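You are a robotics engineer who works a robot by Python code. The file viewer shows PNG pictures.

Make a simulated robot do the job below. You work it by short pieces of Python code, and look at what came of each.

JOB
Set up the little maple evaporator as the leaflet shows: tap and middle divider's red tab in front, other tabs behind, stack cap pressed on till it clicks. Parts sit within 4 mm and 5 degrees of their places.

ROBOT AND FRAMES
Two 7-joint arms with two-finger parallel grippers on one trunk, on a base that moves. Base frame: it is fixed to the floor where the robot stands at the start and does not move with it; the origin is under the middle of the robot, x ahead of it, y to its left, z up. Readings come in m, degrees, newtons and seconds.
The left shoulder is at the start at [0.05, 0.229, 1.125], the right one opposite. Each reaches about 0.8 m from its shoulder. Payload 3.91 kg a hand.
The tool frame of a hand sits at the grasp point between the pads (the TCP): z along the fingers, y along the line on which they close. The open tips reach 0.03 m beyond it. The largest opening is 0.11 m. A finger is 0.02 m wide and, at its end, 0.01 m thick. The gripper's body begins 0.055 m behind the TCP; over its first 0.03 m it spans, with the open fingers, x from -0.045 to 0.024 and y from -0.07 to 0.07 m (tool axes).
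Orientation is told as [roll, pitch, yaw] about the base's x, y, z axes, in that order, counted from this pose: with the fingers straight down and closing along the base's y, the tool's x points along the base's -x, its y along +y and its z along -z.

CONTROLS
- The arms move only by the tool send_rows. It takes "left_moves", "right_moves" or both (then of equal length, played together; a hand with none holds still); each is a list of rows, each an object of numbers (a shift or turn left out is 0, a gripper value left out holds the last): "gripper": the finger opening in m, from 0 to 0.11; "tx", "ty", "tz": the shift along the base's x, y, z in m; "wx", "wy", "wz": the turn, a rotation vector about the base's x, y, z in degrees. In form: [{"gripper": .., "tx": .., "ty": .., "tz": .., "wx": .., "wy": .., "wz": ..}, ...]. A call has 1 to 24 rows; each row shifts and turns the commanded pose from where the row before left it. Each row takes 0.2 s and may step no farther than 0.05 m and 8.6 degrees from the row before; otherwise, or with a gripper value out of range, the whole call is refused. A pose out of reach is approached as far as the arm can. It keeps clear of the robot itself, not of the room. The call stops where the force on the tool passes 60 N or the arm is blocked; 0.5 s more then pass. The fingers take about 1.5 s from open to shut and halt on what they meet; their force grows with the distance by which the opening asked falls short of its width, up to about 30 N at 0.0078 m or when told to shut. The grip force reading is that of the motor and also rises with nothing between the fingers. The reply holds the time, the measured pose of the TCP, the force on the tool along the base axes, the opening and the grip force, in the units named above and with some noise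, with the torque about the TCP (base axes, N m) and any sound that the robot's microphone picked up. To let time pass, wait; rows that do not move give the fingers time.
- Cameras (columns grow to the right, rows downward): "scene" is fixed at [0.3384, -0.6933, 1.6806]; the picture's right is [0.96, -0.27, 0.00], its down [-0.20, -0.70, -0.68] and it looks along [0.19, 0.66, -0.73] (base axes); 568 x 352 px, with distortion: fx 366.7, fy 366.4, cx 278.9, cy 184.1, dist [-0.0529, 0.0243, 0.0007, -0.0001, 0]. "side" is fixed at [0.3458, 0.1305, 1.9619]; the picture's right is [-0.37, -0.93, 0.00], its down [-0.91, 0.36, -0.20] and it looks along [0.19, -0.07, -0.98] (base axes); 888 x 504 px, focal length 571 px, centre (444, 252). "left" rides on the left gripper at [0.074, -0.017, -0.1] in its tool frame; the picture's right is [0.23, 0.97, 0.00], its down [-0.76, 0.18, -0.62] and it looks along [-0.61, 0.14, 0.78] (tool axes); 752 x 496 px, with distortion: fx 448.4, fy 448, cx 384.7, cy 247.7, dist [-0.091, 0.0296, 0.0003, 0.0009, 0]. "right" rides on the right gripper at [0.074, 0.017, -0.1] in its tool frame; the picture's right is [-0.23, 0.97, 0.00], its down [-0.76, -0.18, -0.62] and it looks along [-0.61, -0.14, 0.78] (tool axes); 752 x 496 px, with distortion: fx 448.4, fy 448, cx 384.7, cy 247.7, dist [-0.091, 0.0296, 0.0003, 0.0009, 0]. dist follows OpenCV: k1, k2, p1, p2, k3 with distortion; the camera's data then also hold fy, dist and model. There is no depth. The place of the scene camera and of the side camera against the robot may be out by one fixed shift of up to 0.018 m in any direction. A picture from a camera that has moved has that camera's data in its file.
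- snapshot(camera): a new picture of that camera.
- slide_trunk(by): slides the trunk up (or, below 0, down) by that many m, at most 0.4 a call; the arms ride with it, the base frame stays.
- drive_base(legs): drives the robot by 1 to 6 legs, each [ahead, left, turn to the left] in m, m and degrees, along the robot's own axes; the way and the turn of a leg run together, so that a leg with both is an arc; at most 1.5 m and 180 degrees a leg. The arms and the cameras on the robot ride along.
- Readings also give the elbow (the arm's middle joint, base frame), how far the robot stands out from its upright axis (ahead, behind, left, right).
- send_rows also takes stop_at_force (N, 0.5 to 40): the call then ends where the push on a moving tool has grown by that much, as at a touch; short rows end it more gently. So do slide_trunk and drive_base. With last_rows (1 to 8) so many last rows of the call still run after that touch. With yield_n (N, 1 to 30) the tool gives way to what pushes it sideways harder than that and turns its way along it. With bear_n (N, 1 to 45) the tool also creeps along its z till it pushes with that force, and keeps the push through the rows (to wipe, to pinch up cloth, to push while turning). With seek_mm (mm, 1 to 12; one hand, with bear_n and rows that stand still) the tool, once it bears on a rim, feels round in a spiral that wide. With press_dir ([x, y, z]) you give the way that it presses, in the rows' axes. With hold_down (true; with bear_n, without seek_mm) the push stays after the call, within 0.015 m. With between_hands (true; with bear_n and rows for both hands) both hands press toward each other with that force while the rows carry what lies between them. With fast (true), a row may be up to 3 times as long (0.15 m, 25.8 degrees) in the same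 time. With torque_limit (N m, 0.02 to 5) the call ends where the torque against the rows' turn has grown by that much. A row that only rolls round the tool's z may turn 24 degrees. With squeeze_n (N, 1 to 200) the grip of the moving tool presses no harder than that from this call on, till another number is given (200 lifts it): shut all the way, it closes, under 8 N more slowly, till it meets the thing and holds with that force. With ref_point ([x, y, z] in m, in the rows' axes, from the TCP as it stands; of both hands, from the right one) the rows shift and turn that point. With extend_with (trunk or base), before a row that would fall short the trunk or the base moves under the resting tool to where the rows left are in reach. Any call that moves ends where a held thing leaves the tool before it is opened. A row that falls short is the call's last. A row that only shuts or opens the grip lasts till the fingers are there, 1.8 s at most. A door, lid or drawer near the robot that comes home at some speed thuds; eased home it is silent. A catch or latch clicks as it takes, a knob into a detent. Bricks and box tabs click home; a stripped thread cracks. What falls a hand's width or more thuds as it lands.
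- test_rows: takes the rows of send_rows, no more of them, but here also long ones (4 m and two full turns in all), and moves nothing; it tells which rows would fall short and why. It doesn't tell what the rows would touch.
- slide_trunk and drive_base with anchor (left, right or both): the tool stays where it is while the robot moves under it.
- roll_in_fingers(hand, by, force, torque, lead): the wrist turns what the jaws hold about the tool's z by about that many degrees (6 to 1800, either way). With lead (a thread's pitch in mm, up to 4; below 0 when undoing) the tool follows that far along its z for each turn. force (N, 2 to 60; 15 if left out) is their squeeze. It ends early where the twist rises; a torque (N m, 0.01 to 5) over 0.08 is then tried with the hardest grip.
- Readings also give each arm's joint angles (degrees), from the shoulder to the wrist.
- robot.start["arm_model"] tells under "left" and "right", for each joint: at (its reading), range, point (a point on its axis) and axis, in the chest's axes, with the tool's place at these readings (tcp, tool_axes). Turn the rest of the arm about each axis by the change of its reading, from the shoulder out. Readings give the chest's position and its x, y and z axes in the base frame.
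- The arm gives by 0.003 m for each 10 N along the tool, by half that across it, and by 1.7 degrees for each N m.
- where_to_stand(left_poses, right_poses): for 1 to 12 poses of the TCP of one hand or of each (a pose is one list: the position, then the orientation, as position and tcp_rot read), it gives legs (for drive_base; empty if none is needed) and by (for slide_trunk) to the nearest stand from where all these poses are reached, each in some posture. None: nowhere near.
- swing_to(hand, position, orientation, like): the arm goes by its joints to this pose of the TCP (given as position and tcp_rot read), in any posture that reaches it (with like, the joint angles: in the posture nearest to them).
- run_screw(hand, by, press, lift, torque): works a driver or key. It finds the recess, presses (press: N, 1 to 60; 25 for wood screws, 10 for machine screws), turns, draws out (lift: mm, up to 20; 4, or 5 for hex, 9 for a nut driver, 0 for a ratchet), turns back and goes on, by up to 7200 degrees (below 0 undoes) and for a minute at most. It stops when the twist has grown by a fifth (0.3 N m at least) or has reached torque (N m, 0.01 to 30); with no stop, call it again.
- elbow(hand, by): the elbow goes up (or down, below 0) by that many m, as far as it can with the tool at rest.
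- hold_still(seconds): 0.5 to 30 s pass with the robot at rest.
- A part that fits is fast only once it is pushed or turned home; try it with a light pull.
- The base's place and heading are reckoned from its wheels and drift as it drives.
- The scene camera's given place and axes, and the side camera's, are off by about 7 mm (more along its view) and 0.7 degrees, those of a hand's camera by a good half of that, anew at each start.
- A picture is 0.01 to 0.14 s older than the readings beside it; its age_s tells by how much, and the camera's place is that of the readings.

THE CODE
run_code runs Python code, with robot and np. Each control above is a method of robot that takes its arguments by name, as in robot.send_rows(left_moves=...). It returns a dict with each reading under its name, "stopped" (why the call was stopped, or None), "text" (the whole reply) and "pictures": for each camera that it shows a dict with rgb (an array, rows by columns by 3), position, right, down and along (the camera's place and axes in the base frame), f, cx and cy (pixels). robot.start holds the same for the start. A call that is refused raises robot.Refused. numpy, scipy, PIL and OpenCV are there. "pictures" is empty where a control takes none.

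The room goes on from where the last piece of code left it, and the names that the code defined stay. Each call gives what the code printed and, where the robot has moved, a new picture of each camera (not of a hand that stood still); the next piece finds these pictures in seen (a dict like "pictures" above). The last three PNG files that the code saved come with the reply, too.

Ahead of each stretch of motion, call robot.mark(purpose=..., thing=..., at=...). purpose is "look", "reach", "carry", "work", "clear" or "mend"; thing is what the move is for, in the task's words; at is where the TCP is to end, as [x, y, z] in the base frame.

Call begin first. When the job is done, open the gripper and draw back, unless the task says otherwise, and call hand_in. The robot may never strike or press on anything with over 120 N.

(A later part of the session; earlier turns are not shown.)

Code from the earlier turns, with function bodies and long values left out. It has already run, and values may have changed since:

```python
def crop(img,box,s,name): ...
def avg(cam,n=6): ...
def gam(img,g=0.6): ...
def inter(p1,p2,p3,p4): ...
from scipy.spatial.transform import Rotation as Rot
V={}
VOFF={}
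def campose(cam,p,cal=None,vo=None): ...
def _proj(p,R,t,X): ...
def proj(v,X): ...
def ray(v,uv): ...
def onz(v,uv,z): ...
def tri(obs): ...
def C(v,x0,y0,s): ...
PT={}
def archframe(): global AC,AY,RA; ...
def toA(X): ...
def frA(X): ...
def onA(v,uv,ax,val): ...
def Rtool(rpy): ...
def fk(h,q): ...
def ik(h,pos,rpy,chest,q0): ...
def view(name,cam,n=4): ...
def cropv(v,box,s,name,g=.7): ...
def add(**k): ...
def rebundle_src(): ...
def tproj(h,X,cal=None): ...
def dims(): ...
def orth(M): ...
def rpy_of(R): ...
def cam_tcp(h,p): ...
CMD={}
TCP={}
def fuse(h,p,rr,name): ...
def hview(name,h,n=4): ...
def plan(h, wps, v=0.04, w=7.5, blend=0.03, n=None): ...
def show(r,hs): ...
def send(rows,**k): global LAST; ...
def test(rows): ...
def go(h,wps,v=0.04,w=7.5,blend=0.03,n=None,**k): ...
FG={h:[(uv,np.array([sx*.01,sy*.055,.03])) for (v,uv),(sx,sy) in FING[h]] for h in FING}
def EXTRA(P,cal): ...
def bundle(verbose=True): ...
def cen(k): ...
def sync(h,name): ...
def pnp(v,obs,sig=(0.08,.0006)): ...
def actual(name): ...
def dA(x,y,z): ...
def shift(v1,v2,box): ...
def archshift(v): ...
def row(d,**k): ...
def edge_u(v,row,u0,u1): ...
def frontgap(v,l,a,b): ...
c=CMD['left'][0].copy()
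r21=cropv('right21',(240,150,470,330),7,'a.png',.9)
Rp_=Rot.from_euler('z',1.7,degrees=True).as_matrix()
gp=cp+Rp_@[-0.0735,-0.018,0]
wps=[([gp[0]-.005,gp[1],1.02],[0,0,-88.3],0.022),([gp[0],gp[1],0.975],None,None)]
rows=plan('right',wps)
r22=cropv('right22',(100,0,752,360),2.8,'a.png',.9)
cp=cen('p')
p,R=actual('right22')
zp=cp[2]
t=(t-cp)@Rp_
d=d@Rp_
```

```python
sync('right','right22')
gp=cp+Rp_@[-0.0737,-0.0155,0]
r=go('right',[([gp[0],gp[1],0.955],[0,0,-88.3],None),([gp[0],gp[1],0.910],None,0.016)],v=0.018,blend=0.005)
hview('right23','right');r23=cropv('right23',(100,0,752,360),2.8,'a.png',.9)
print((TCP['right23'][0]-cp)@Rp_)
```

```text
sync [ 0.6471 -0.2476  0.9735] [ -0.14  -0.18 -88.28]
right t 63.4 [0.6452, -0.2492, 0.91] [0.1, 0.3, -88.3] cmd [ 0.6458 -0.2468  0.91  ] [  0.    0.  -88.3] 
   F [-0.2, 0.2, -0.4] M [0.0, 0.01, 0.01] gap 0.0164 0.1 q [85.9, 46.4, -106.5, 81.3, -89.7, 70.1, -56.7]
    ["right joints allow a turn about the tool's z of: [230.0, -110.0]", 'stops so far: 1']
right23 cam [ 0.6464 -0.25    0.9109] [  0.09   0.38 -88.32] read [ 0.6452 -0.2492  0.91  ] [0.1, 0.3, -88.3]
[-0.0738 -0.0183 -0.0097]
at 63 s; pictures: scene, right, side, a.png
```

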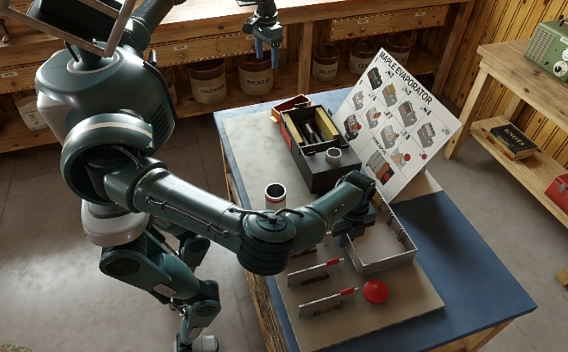

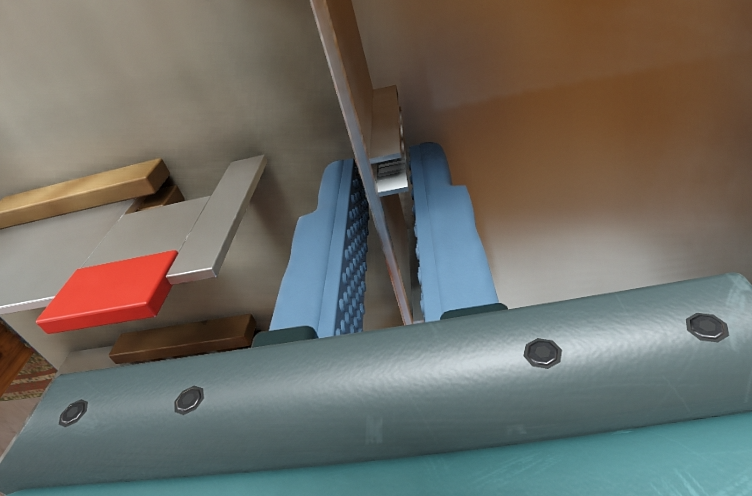

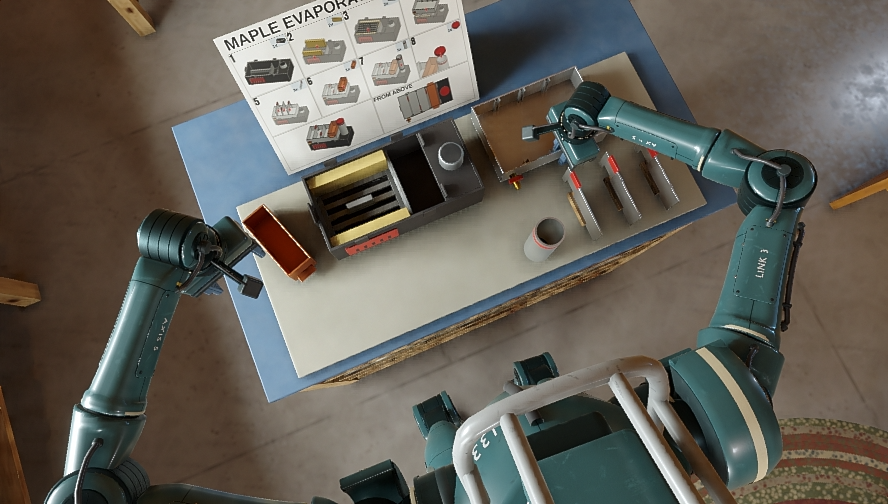

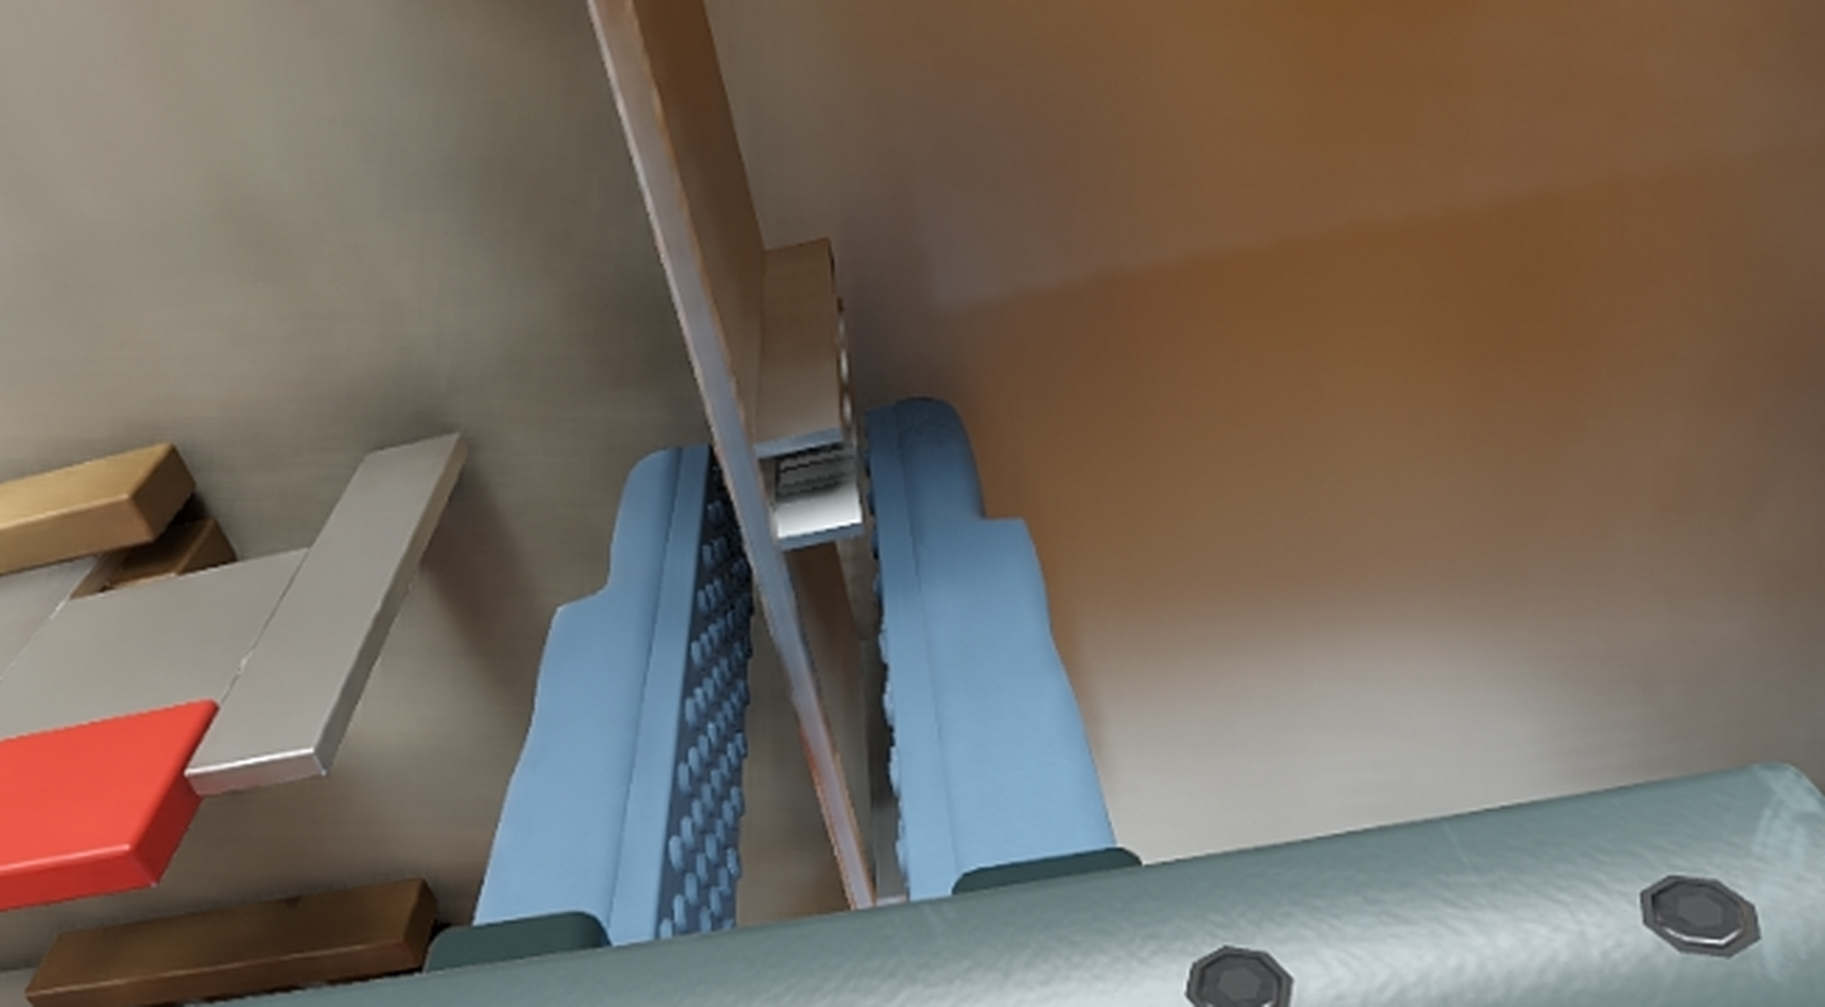

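```python
r=send({'right':[{'gripper':0.0}]})
hview('right24','right');view('side24','side');view('scene24','scene')
robot.mark(purpose='carry',thing='pan with the tap',at=frA([-0.0737,0.02,1.009]).tolist())
r=go('right',[(CMD['right'][0]+[0,0,0.02],None,None)],v=0.012)
hview('right25','right');view('side25','side');view('scene25','scene')
r25=cropv('right25',(100,0,752,360),2.8,'a.png',.9)
a=np.hstack([V[k][1]['rgb'][170:290,310:430] for k in('scene24','scene25')]);crop(a,(0,0,240,120),7,'b.png')
print(shift('right24','right25',(365,80,410,195)))
```

```text
right t 63.9 [0.6453, -0.2492, 0.9099] [0.0, 0.2, -88.3] cmd [ 0.6458 -0.2468  0.91  ] [  0.    0.  -88.3] 
   F [1.1, 0.1, -0.2] M [-0.05, 0.0, -0.09] gap 0.0029 29.6 q [85.9, 46.4, -106.4, 81.2, -89.7, 70.1, -56.6]
    ['left_mean force: [-0.26, 0.25, 0.08]', 'right_mean force: [0.05, 0.38, 0.13]', "right joints allow a turn about the tool's z of: [230.0, -110.0]", 'stops so far: 1']
right24 cam [ 0.6455 -0.2504  0.9113] [ -0.05   0.42 -88.36] read [ 0.6453 -0.2492  0.9099] [0.0, 0.2, -88.3]
right t 65.4 [0.645, -0.2486, 0.9317] [0.0, -0.1, -88.4] cmd [ 0.6458 -0.2468  0.93  ] [  0.    0.  -88.3] 
   F [-0.2, 0.3, -5.7] M [-0.15, 0.39, 0.01] gap 0.0029 29.9 q [88.0, 46.9, -105.7, 82.8, -89.2, 72.8, -56.0]
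    ["right joints allow a turn about the tool's z of: [230.0, -110.0]", 'stops so far: 1']
right25 cam [ 0.6459 -0.2481  0.9307] [ -0.02   0.15 -88.28] read [ 0.645  -0.2486  0.9317] [0.0, -0.1, -88.4]
(0.96, array([-0.06,  0.02], dtype=float32))
at 65 s; pictures: scene, right, side, a.png, b.png
```

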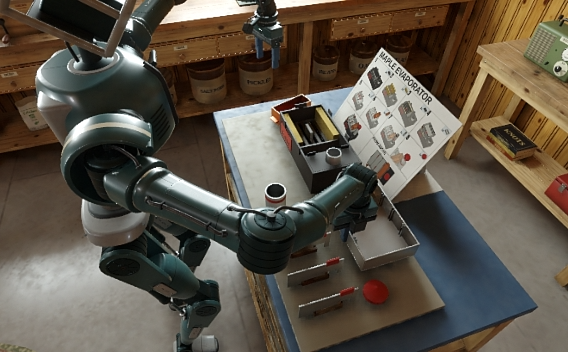

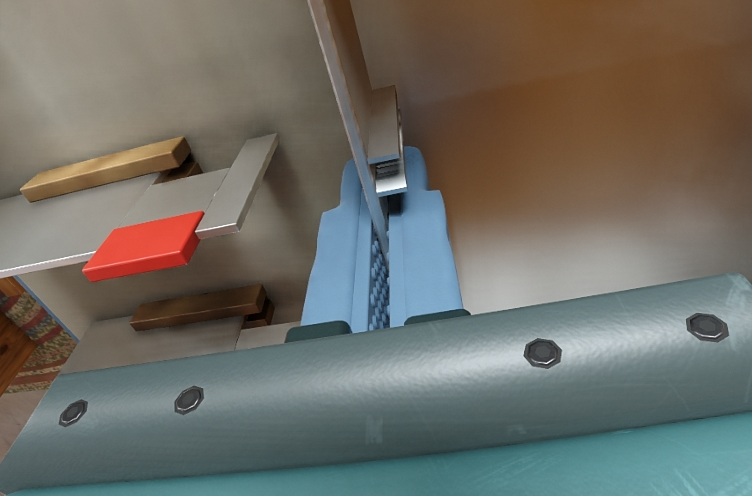

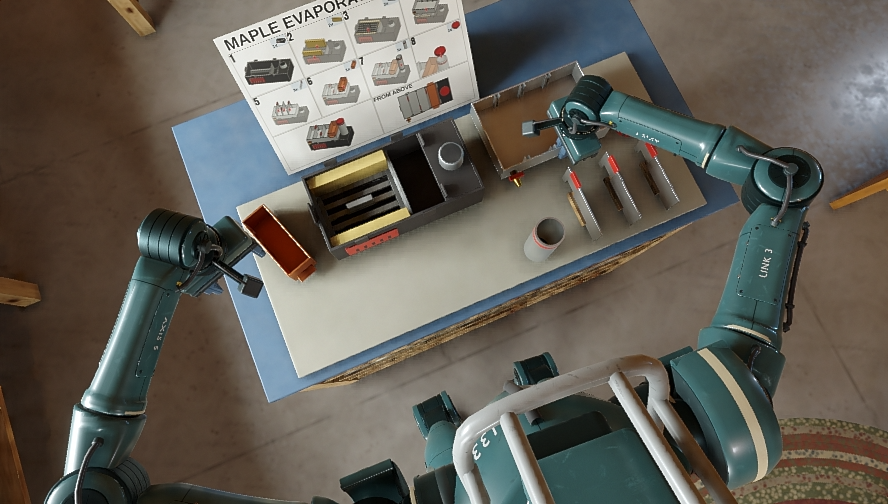

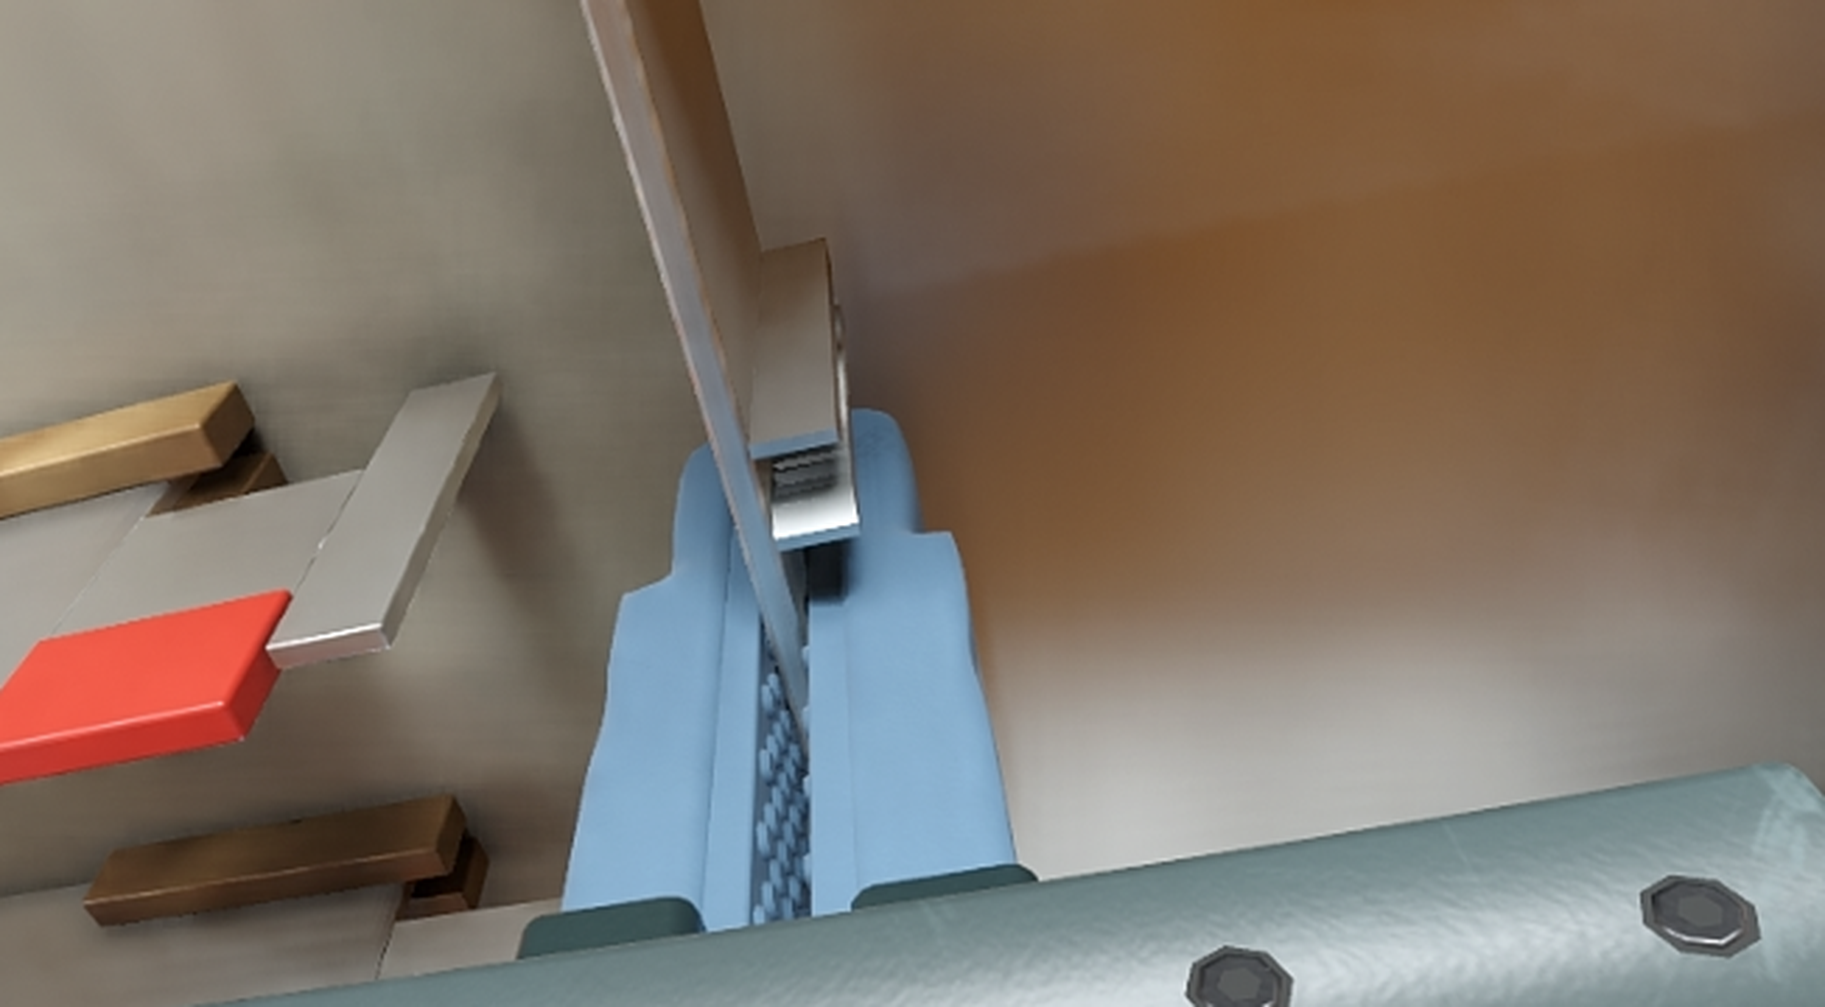

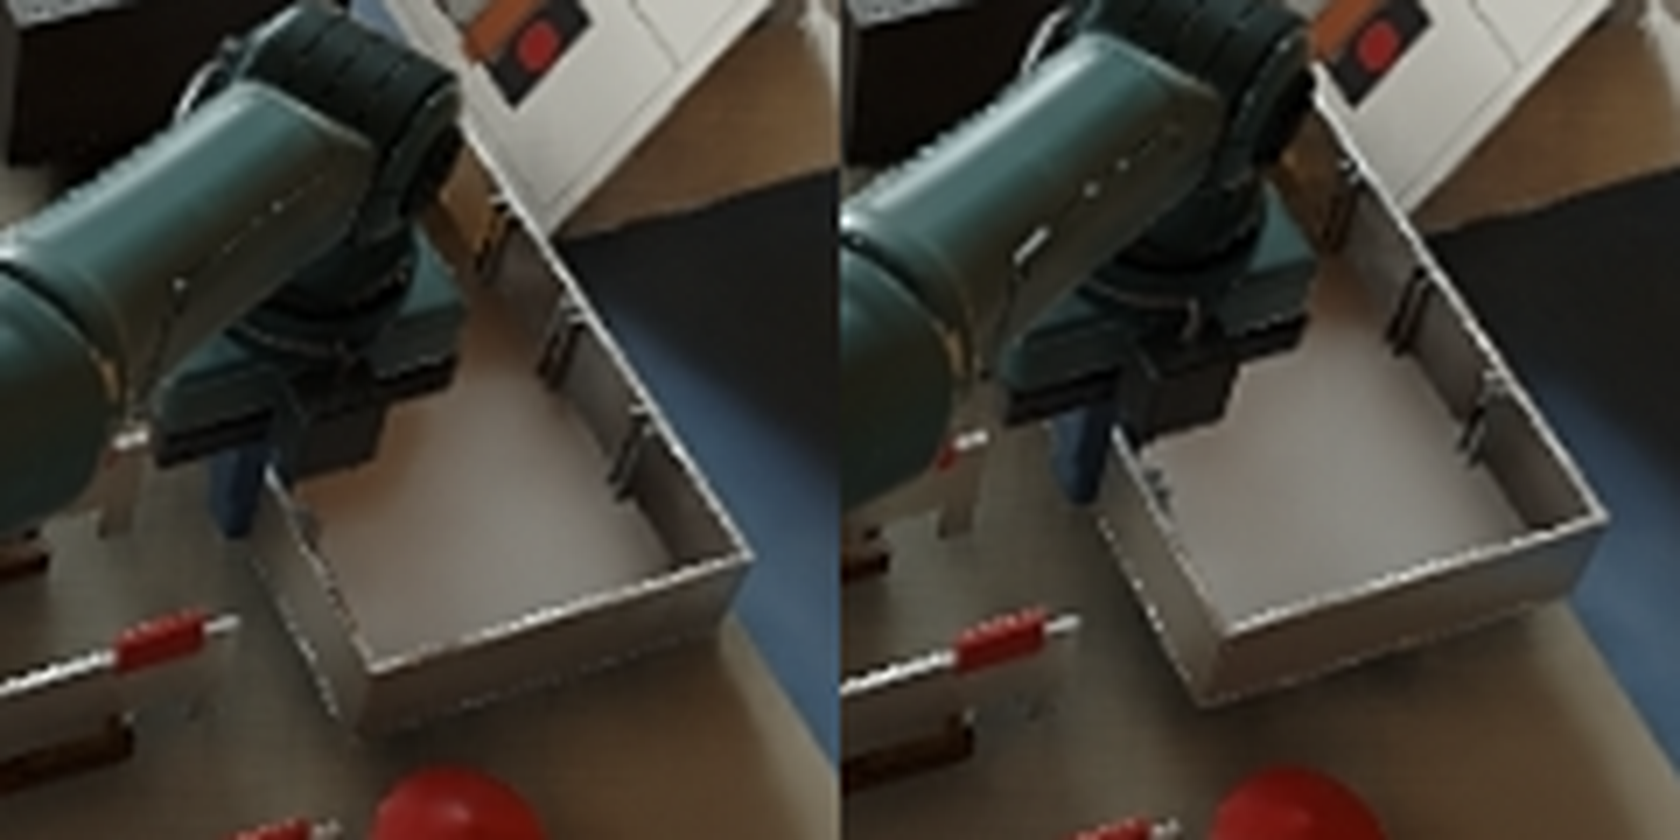

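```python
c=CMD['right'][0].copy()
wps=[([c[0]-.004,c[1]+.008,1.068],None,None),(frA([-0.0733,0.021,1.066]),[0,0,-88.4],None),(frA([-0.0733,0.021,1.033]),None,None)]
rows=plan('right',wps,v=0.028,blend=0.022);print(len(rows),test({'right':rows})['text'])
r=send({'right':rows})
hview('right26','right');view('side26','side');view('scene26','scene');hview('left26','left')
r26=cropv('right26',(100,0,600,340),3,'a.png',.7)
s26=cropv('side26',(280,100,490,275),8,'b.png',.8)
l26=cropv('left26',(0,0,250,250),5,'c.png',.7)
```

```text
21 every row is in reach
right t 69.9 [0.6091, 0.1029, 1.0354] [0.1, -0.1, -88.3] cmd [0.6111 0.1036 1.033 ] [  0.    0.  -88.4] 
   F [0.1, 0.5, -5.9] M [-0.13, 0.41, 0.0] gap 0.0029 30.1 q [96.7, 0.6, -99.3, 71.1, -80.6, 83.6, -22.6]
    ["right joints allow a turn about the tool's z of: [200.0, -150.0]", 'stops so far: 1']
right26 cam [0.6106 0.1015 1.0353] [ -0.     0.01 -88.18] read [0.6091 0.1029 1.0354] [0.1, -0.1, -88.3]
left26 cam [0.6029 0.3596 1.1106] [ 0.2  -0.12 21.32] read [0.6008 0.3608 1.1099] [0.3, -0.1, 21.4]
at 70 s; pictures: scene, right, side, a.png, b.png, c.png
```

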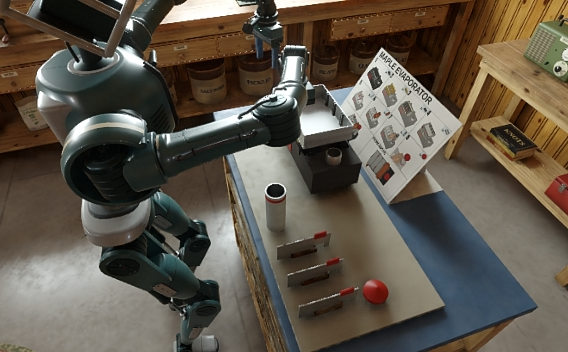

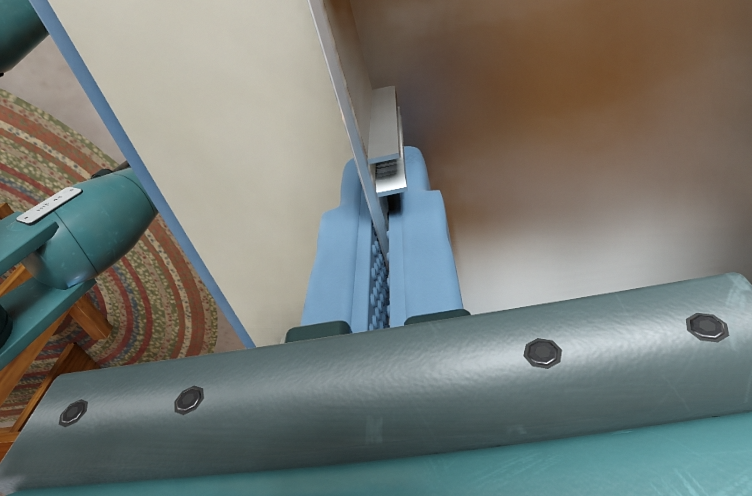

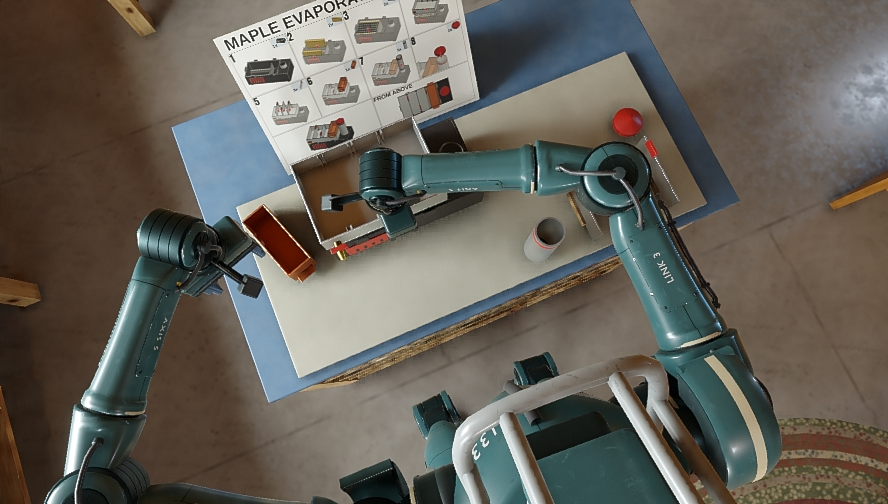

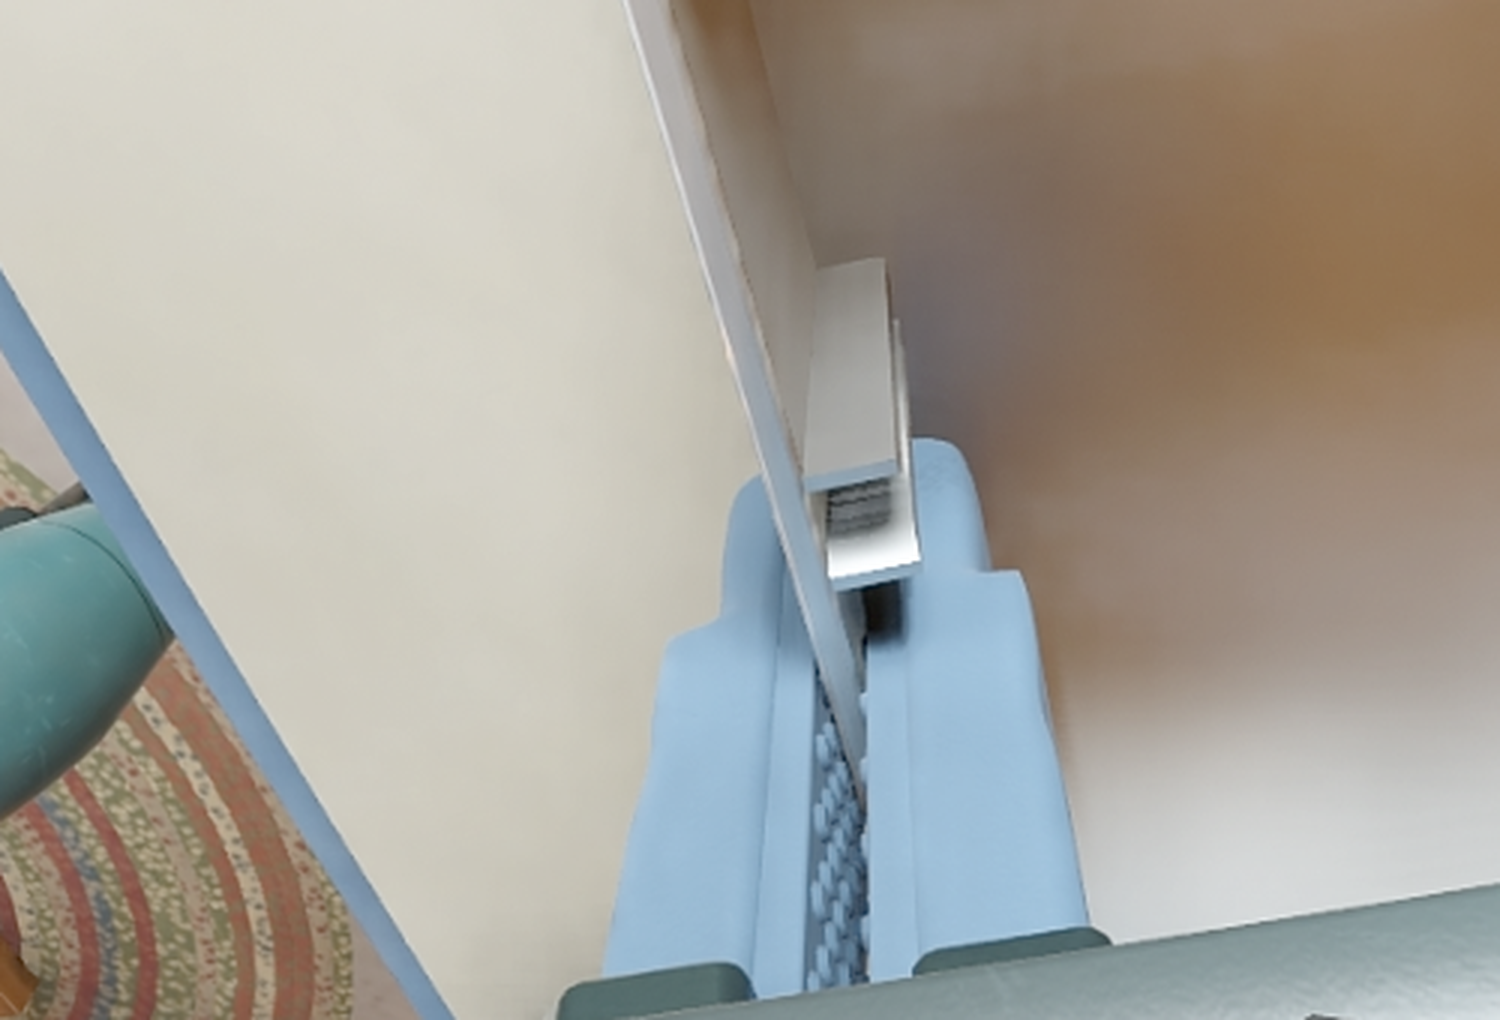

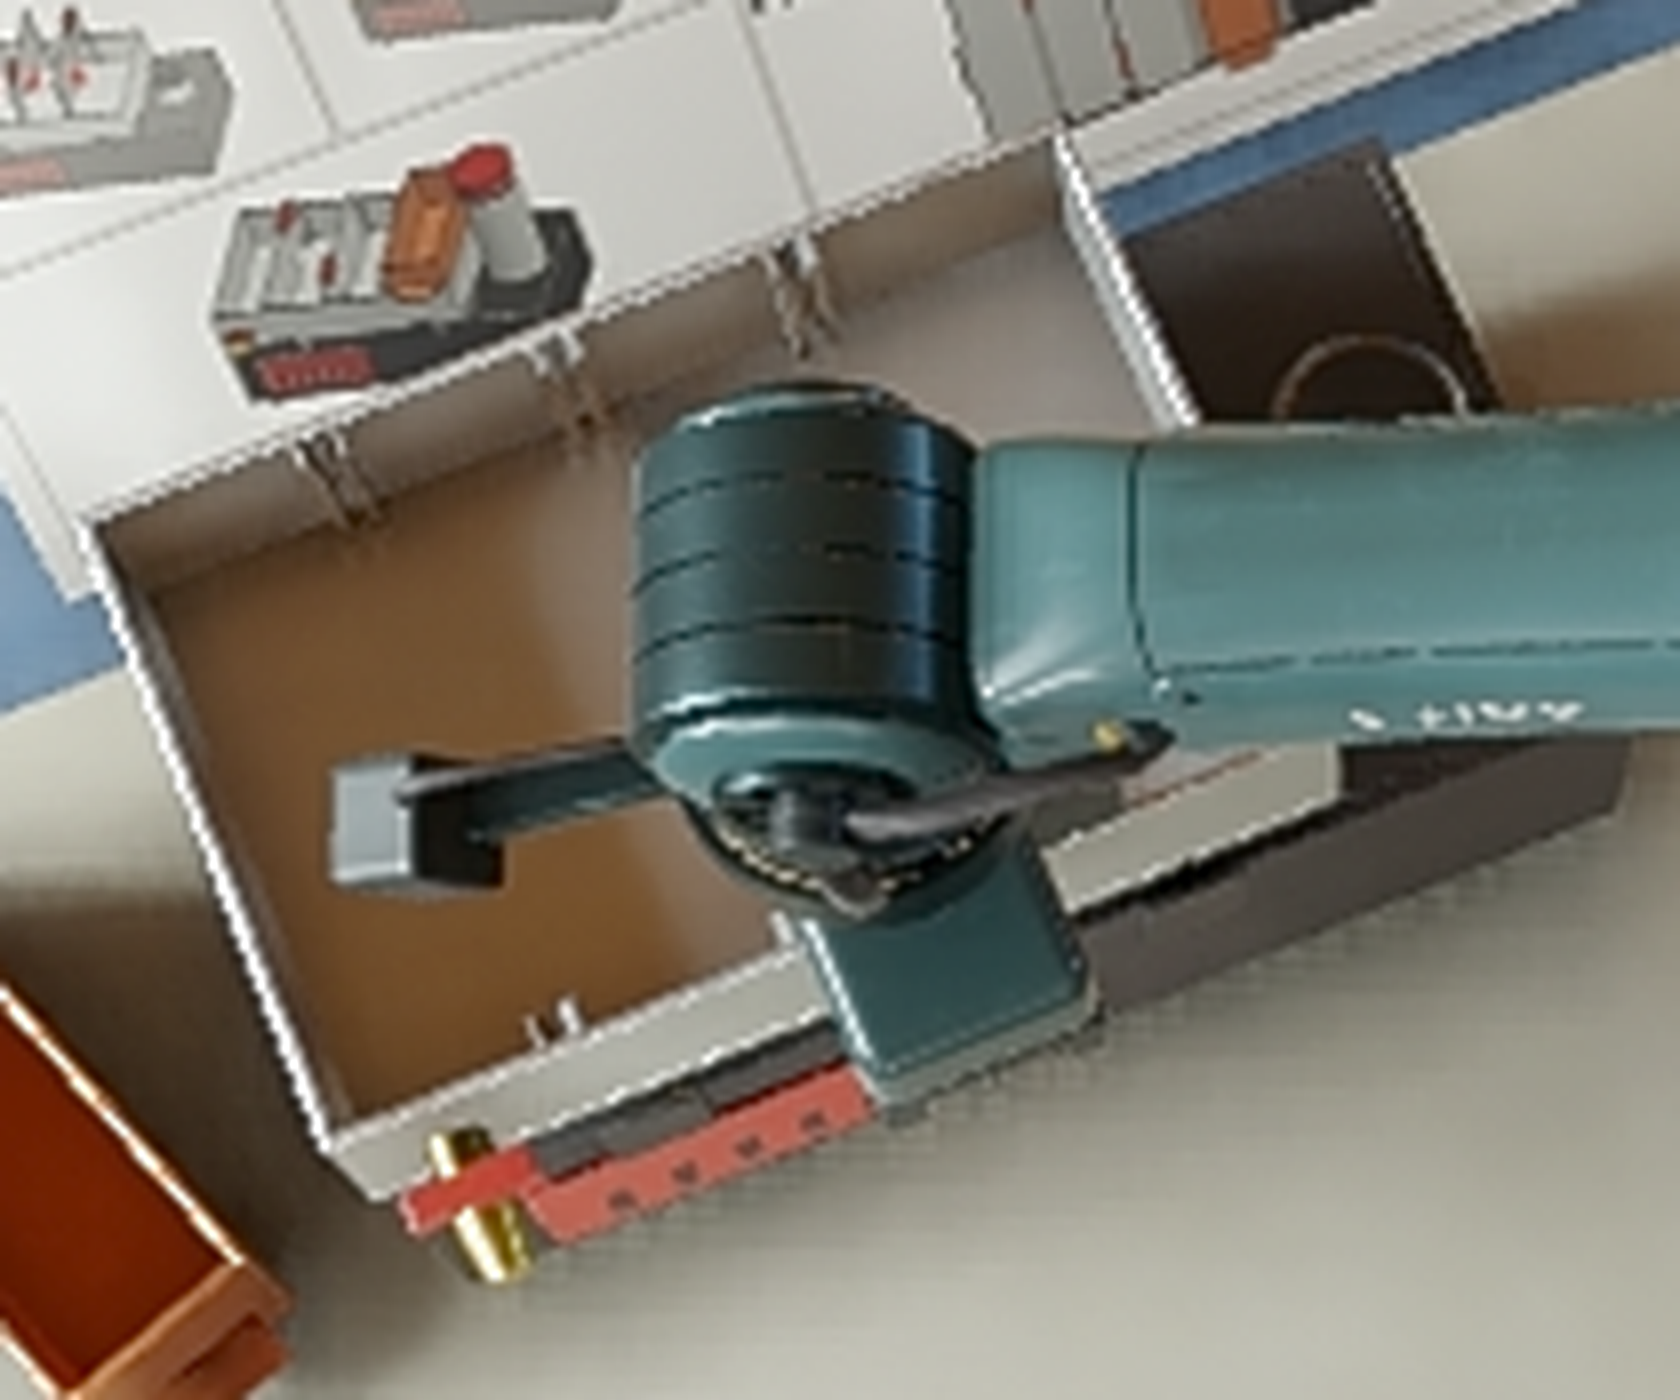

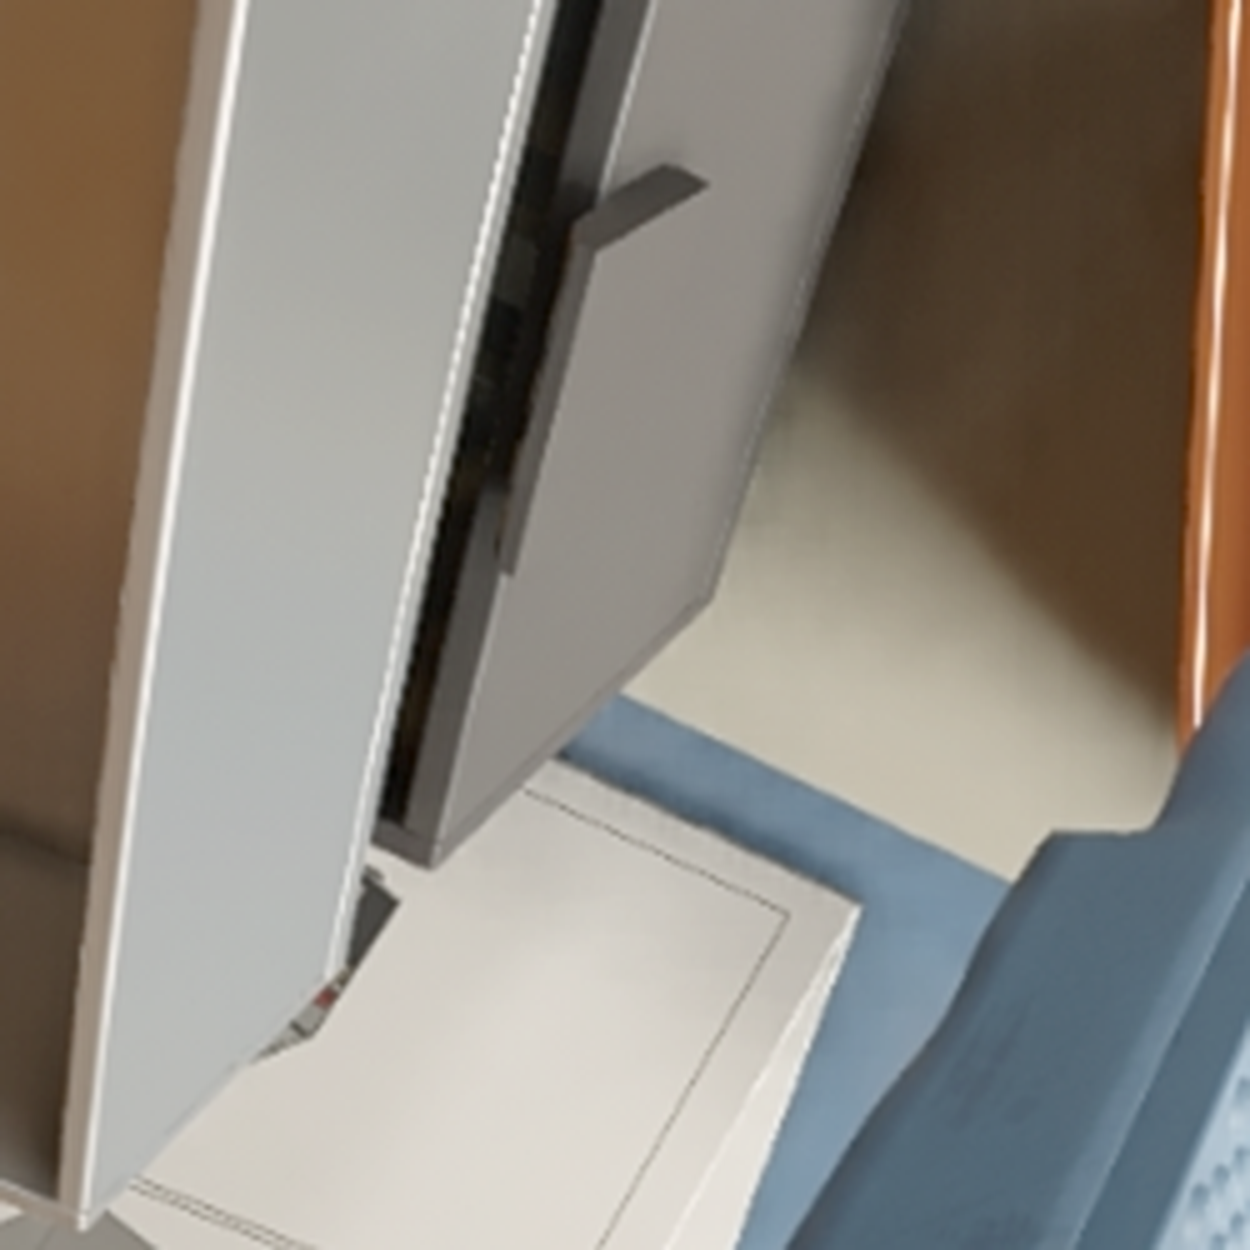

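```python
n26=cropv('scene26',(290,75,370,170),12,'c.png',.8)
pnp('left26',[('aBL',l26(432,872)),('hBL',('left26',np.array([304.5,208.3]))),('matBL',('left26',np.array([299.0,222.0])))])
p,R=TCP['right26'];print('tcp A',toA(p),rpy_of(R));zt=p[2]+.0097
print('BL tri',toA(tri([l26(84,1234),s26(80,522)])),'BL z',onA(*l26(84,1234),2,zt),onA(*s26(80,522),2,zt),'BLb',onA(*l26(346,965),2,zt-.049))
print('left edge top',onA(*l26(248,0),2,zt),'bot',onA(*l26(558,0),2,zt-.049),'arch edge',onA(*l26(655,0),2,AC[2]))
print('FL',onA(*s26(321,1152),2,zt),'BR',onA(*s26(1062,122),2,zt),'FLb',onA(*s26(372,1205),2,zt-.049),'FRb',onA(*s26(1340,793),2,zt-.049))
print('tabL',onA(*l26(572,228),2,.9835),onA(*l26(594,252),2,.9835),onA(*l26(514,577),2,.9835))
```

```text
pnp [ 0.05  0.   -0.03] [-0.2  0.  -0. ] [ 0.  -0.8 -0.3  0.6  0.4  0.4]
tcp A [-0.0746  0.0196  1.0353] [  0.0477  -0.0473 -88.2423]
BL tri [0.0708 0.1515 1.0453] BL z [0.072  0.1519 1.045 ] [0.0702 0.1509 1.045 ] BLb [0.071  0.1519 0.996 ]
left edge top [-0.0561  0.151   1.045 ] bot [-0.0465  0.1509  0.996 ] arch edge [-0.0405  0.1494  0.9702]
FL [-0.0771  0.1518  1.045 ] BR [ 0.0726 -0.0737  1.045 ] FLb [-0.0779  0.1517  0.996 ] FRb [-0.0747 -0.0757  0.996 ]
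tabL [-0.0208  0.1521  0.9835] [-0.0196  0.1546  0.9835] [0.0199 0.1551 0.9835]
at 70 s; pictures: c.png
```

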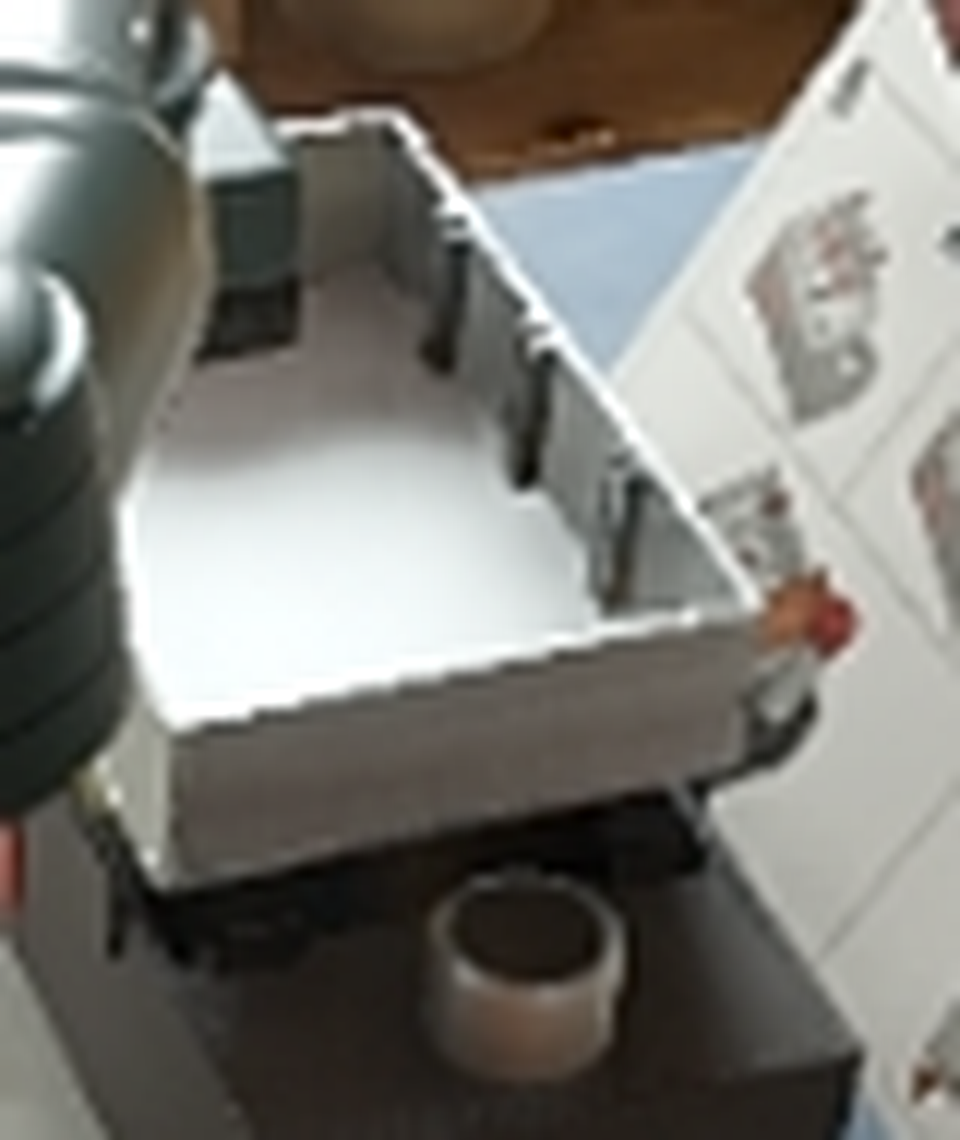

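```python
c=CMD['right'][0].copy();d=dA(0.0022,-0.0013,0)
r=go('right',[(c+d+[0,0,-0.006],[0,0,-88.7],None),(c+d+[0,0,-0.031],None,None)],v=0.004,blend=0.002,stop_at_force=5)
hview('right27','right');view('side27','side');view('scene27','scene');hview('left27','left')
s27=cropv('side27',(280,100,490,275),8,'b.png',.8)
l27=cropv('left27',(0,0,250,250),5,'c.png',.7)
print(toA(TCP['right27'][0]))
```

```text
right t 72.0 [0.6115, 0.1012, 1.0177] [-0.3, 0.0, -88.5] cmd [0.6115 0.1012 1.0177] [ -0.3   0.  -88.5] 
   F [-2.1, -1.0, -5.5] M [-0.12, 0.4, 0.08] gap 0.0029 30.0 q [94.9, 0.5, -100.2, 70.2, -81.6, 82.2, -23.0]
    ["right joints allow a turn about the tool's z of: [200.0, -150.0]", 'stops so far: 1', "stopped in row 8 (right hand): the force on the tool changed by as much as was asked; the commanded pose now lies on the row's line, as far along as the tool got"]
right27 cam [0.6134 0.1004 1.0177] [ -0.23   0.08 -88.64] read [0.6115 0.1012 1.0177] [-0.3, 0.0, -88.5]
left27 cam [0.6027 0.3596 1.1107] [ 0.21 -0.13 21.32] read [0.6007 0.3608 1.11  ] [0.3, -0.1, 21.4]
[-0.0721  0.0181  1.0177]
at 72 s; pictures: scene, right, side, b.png, c.png
```

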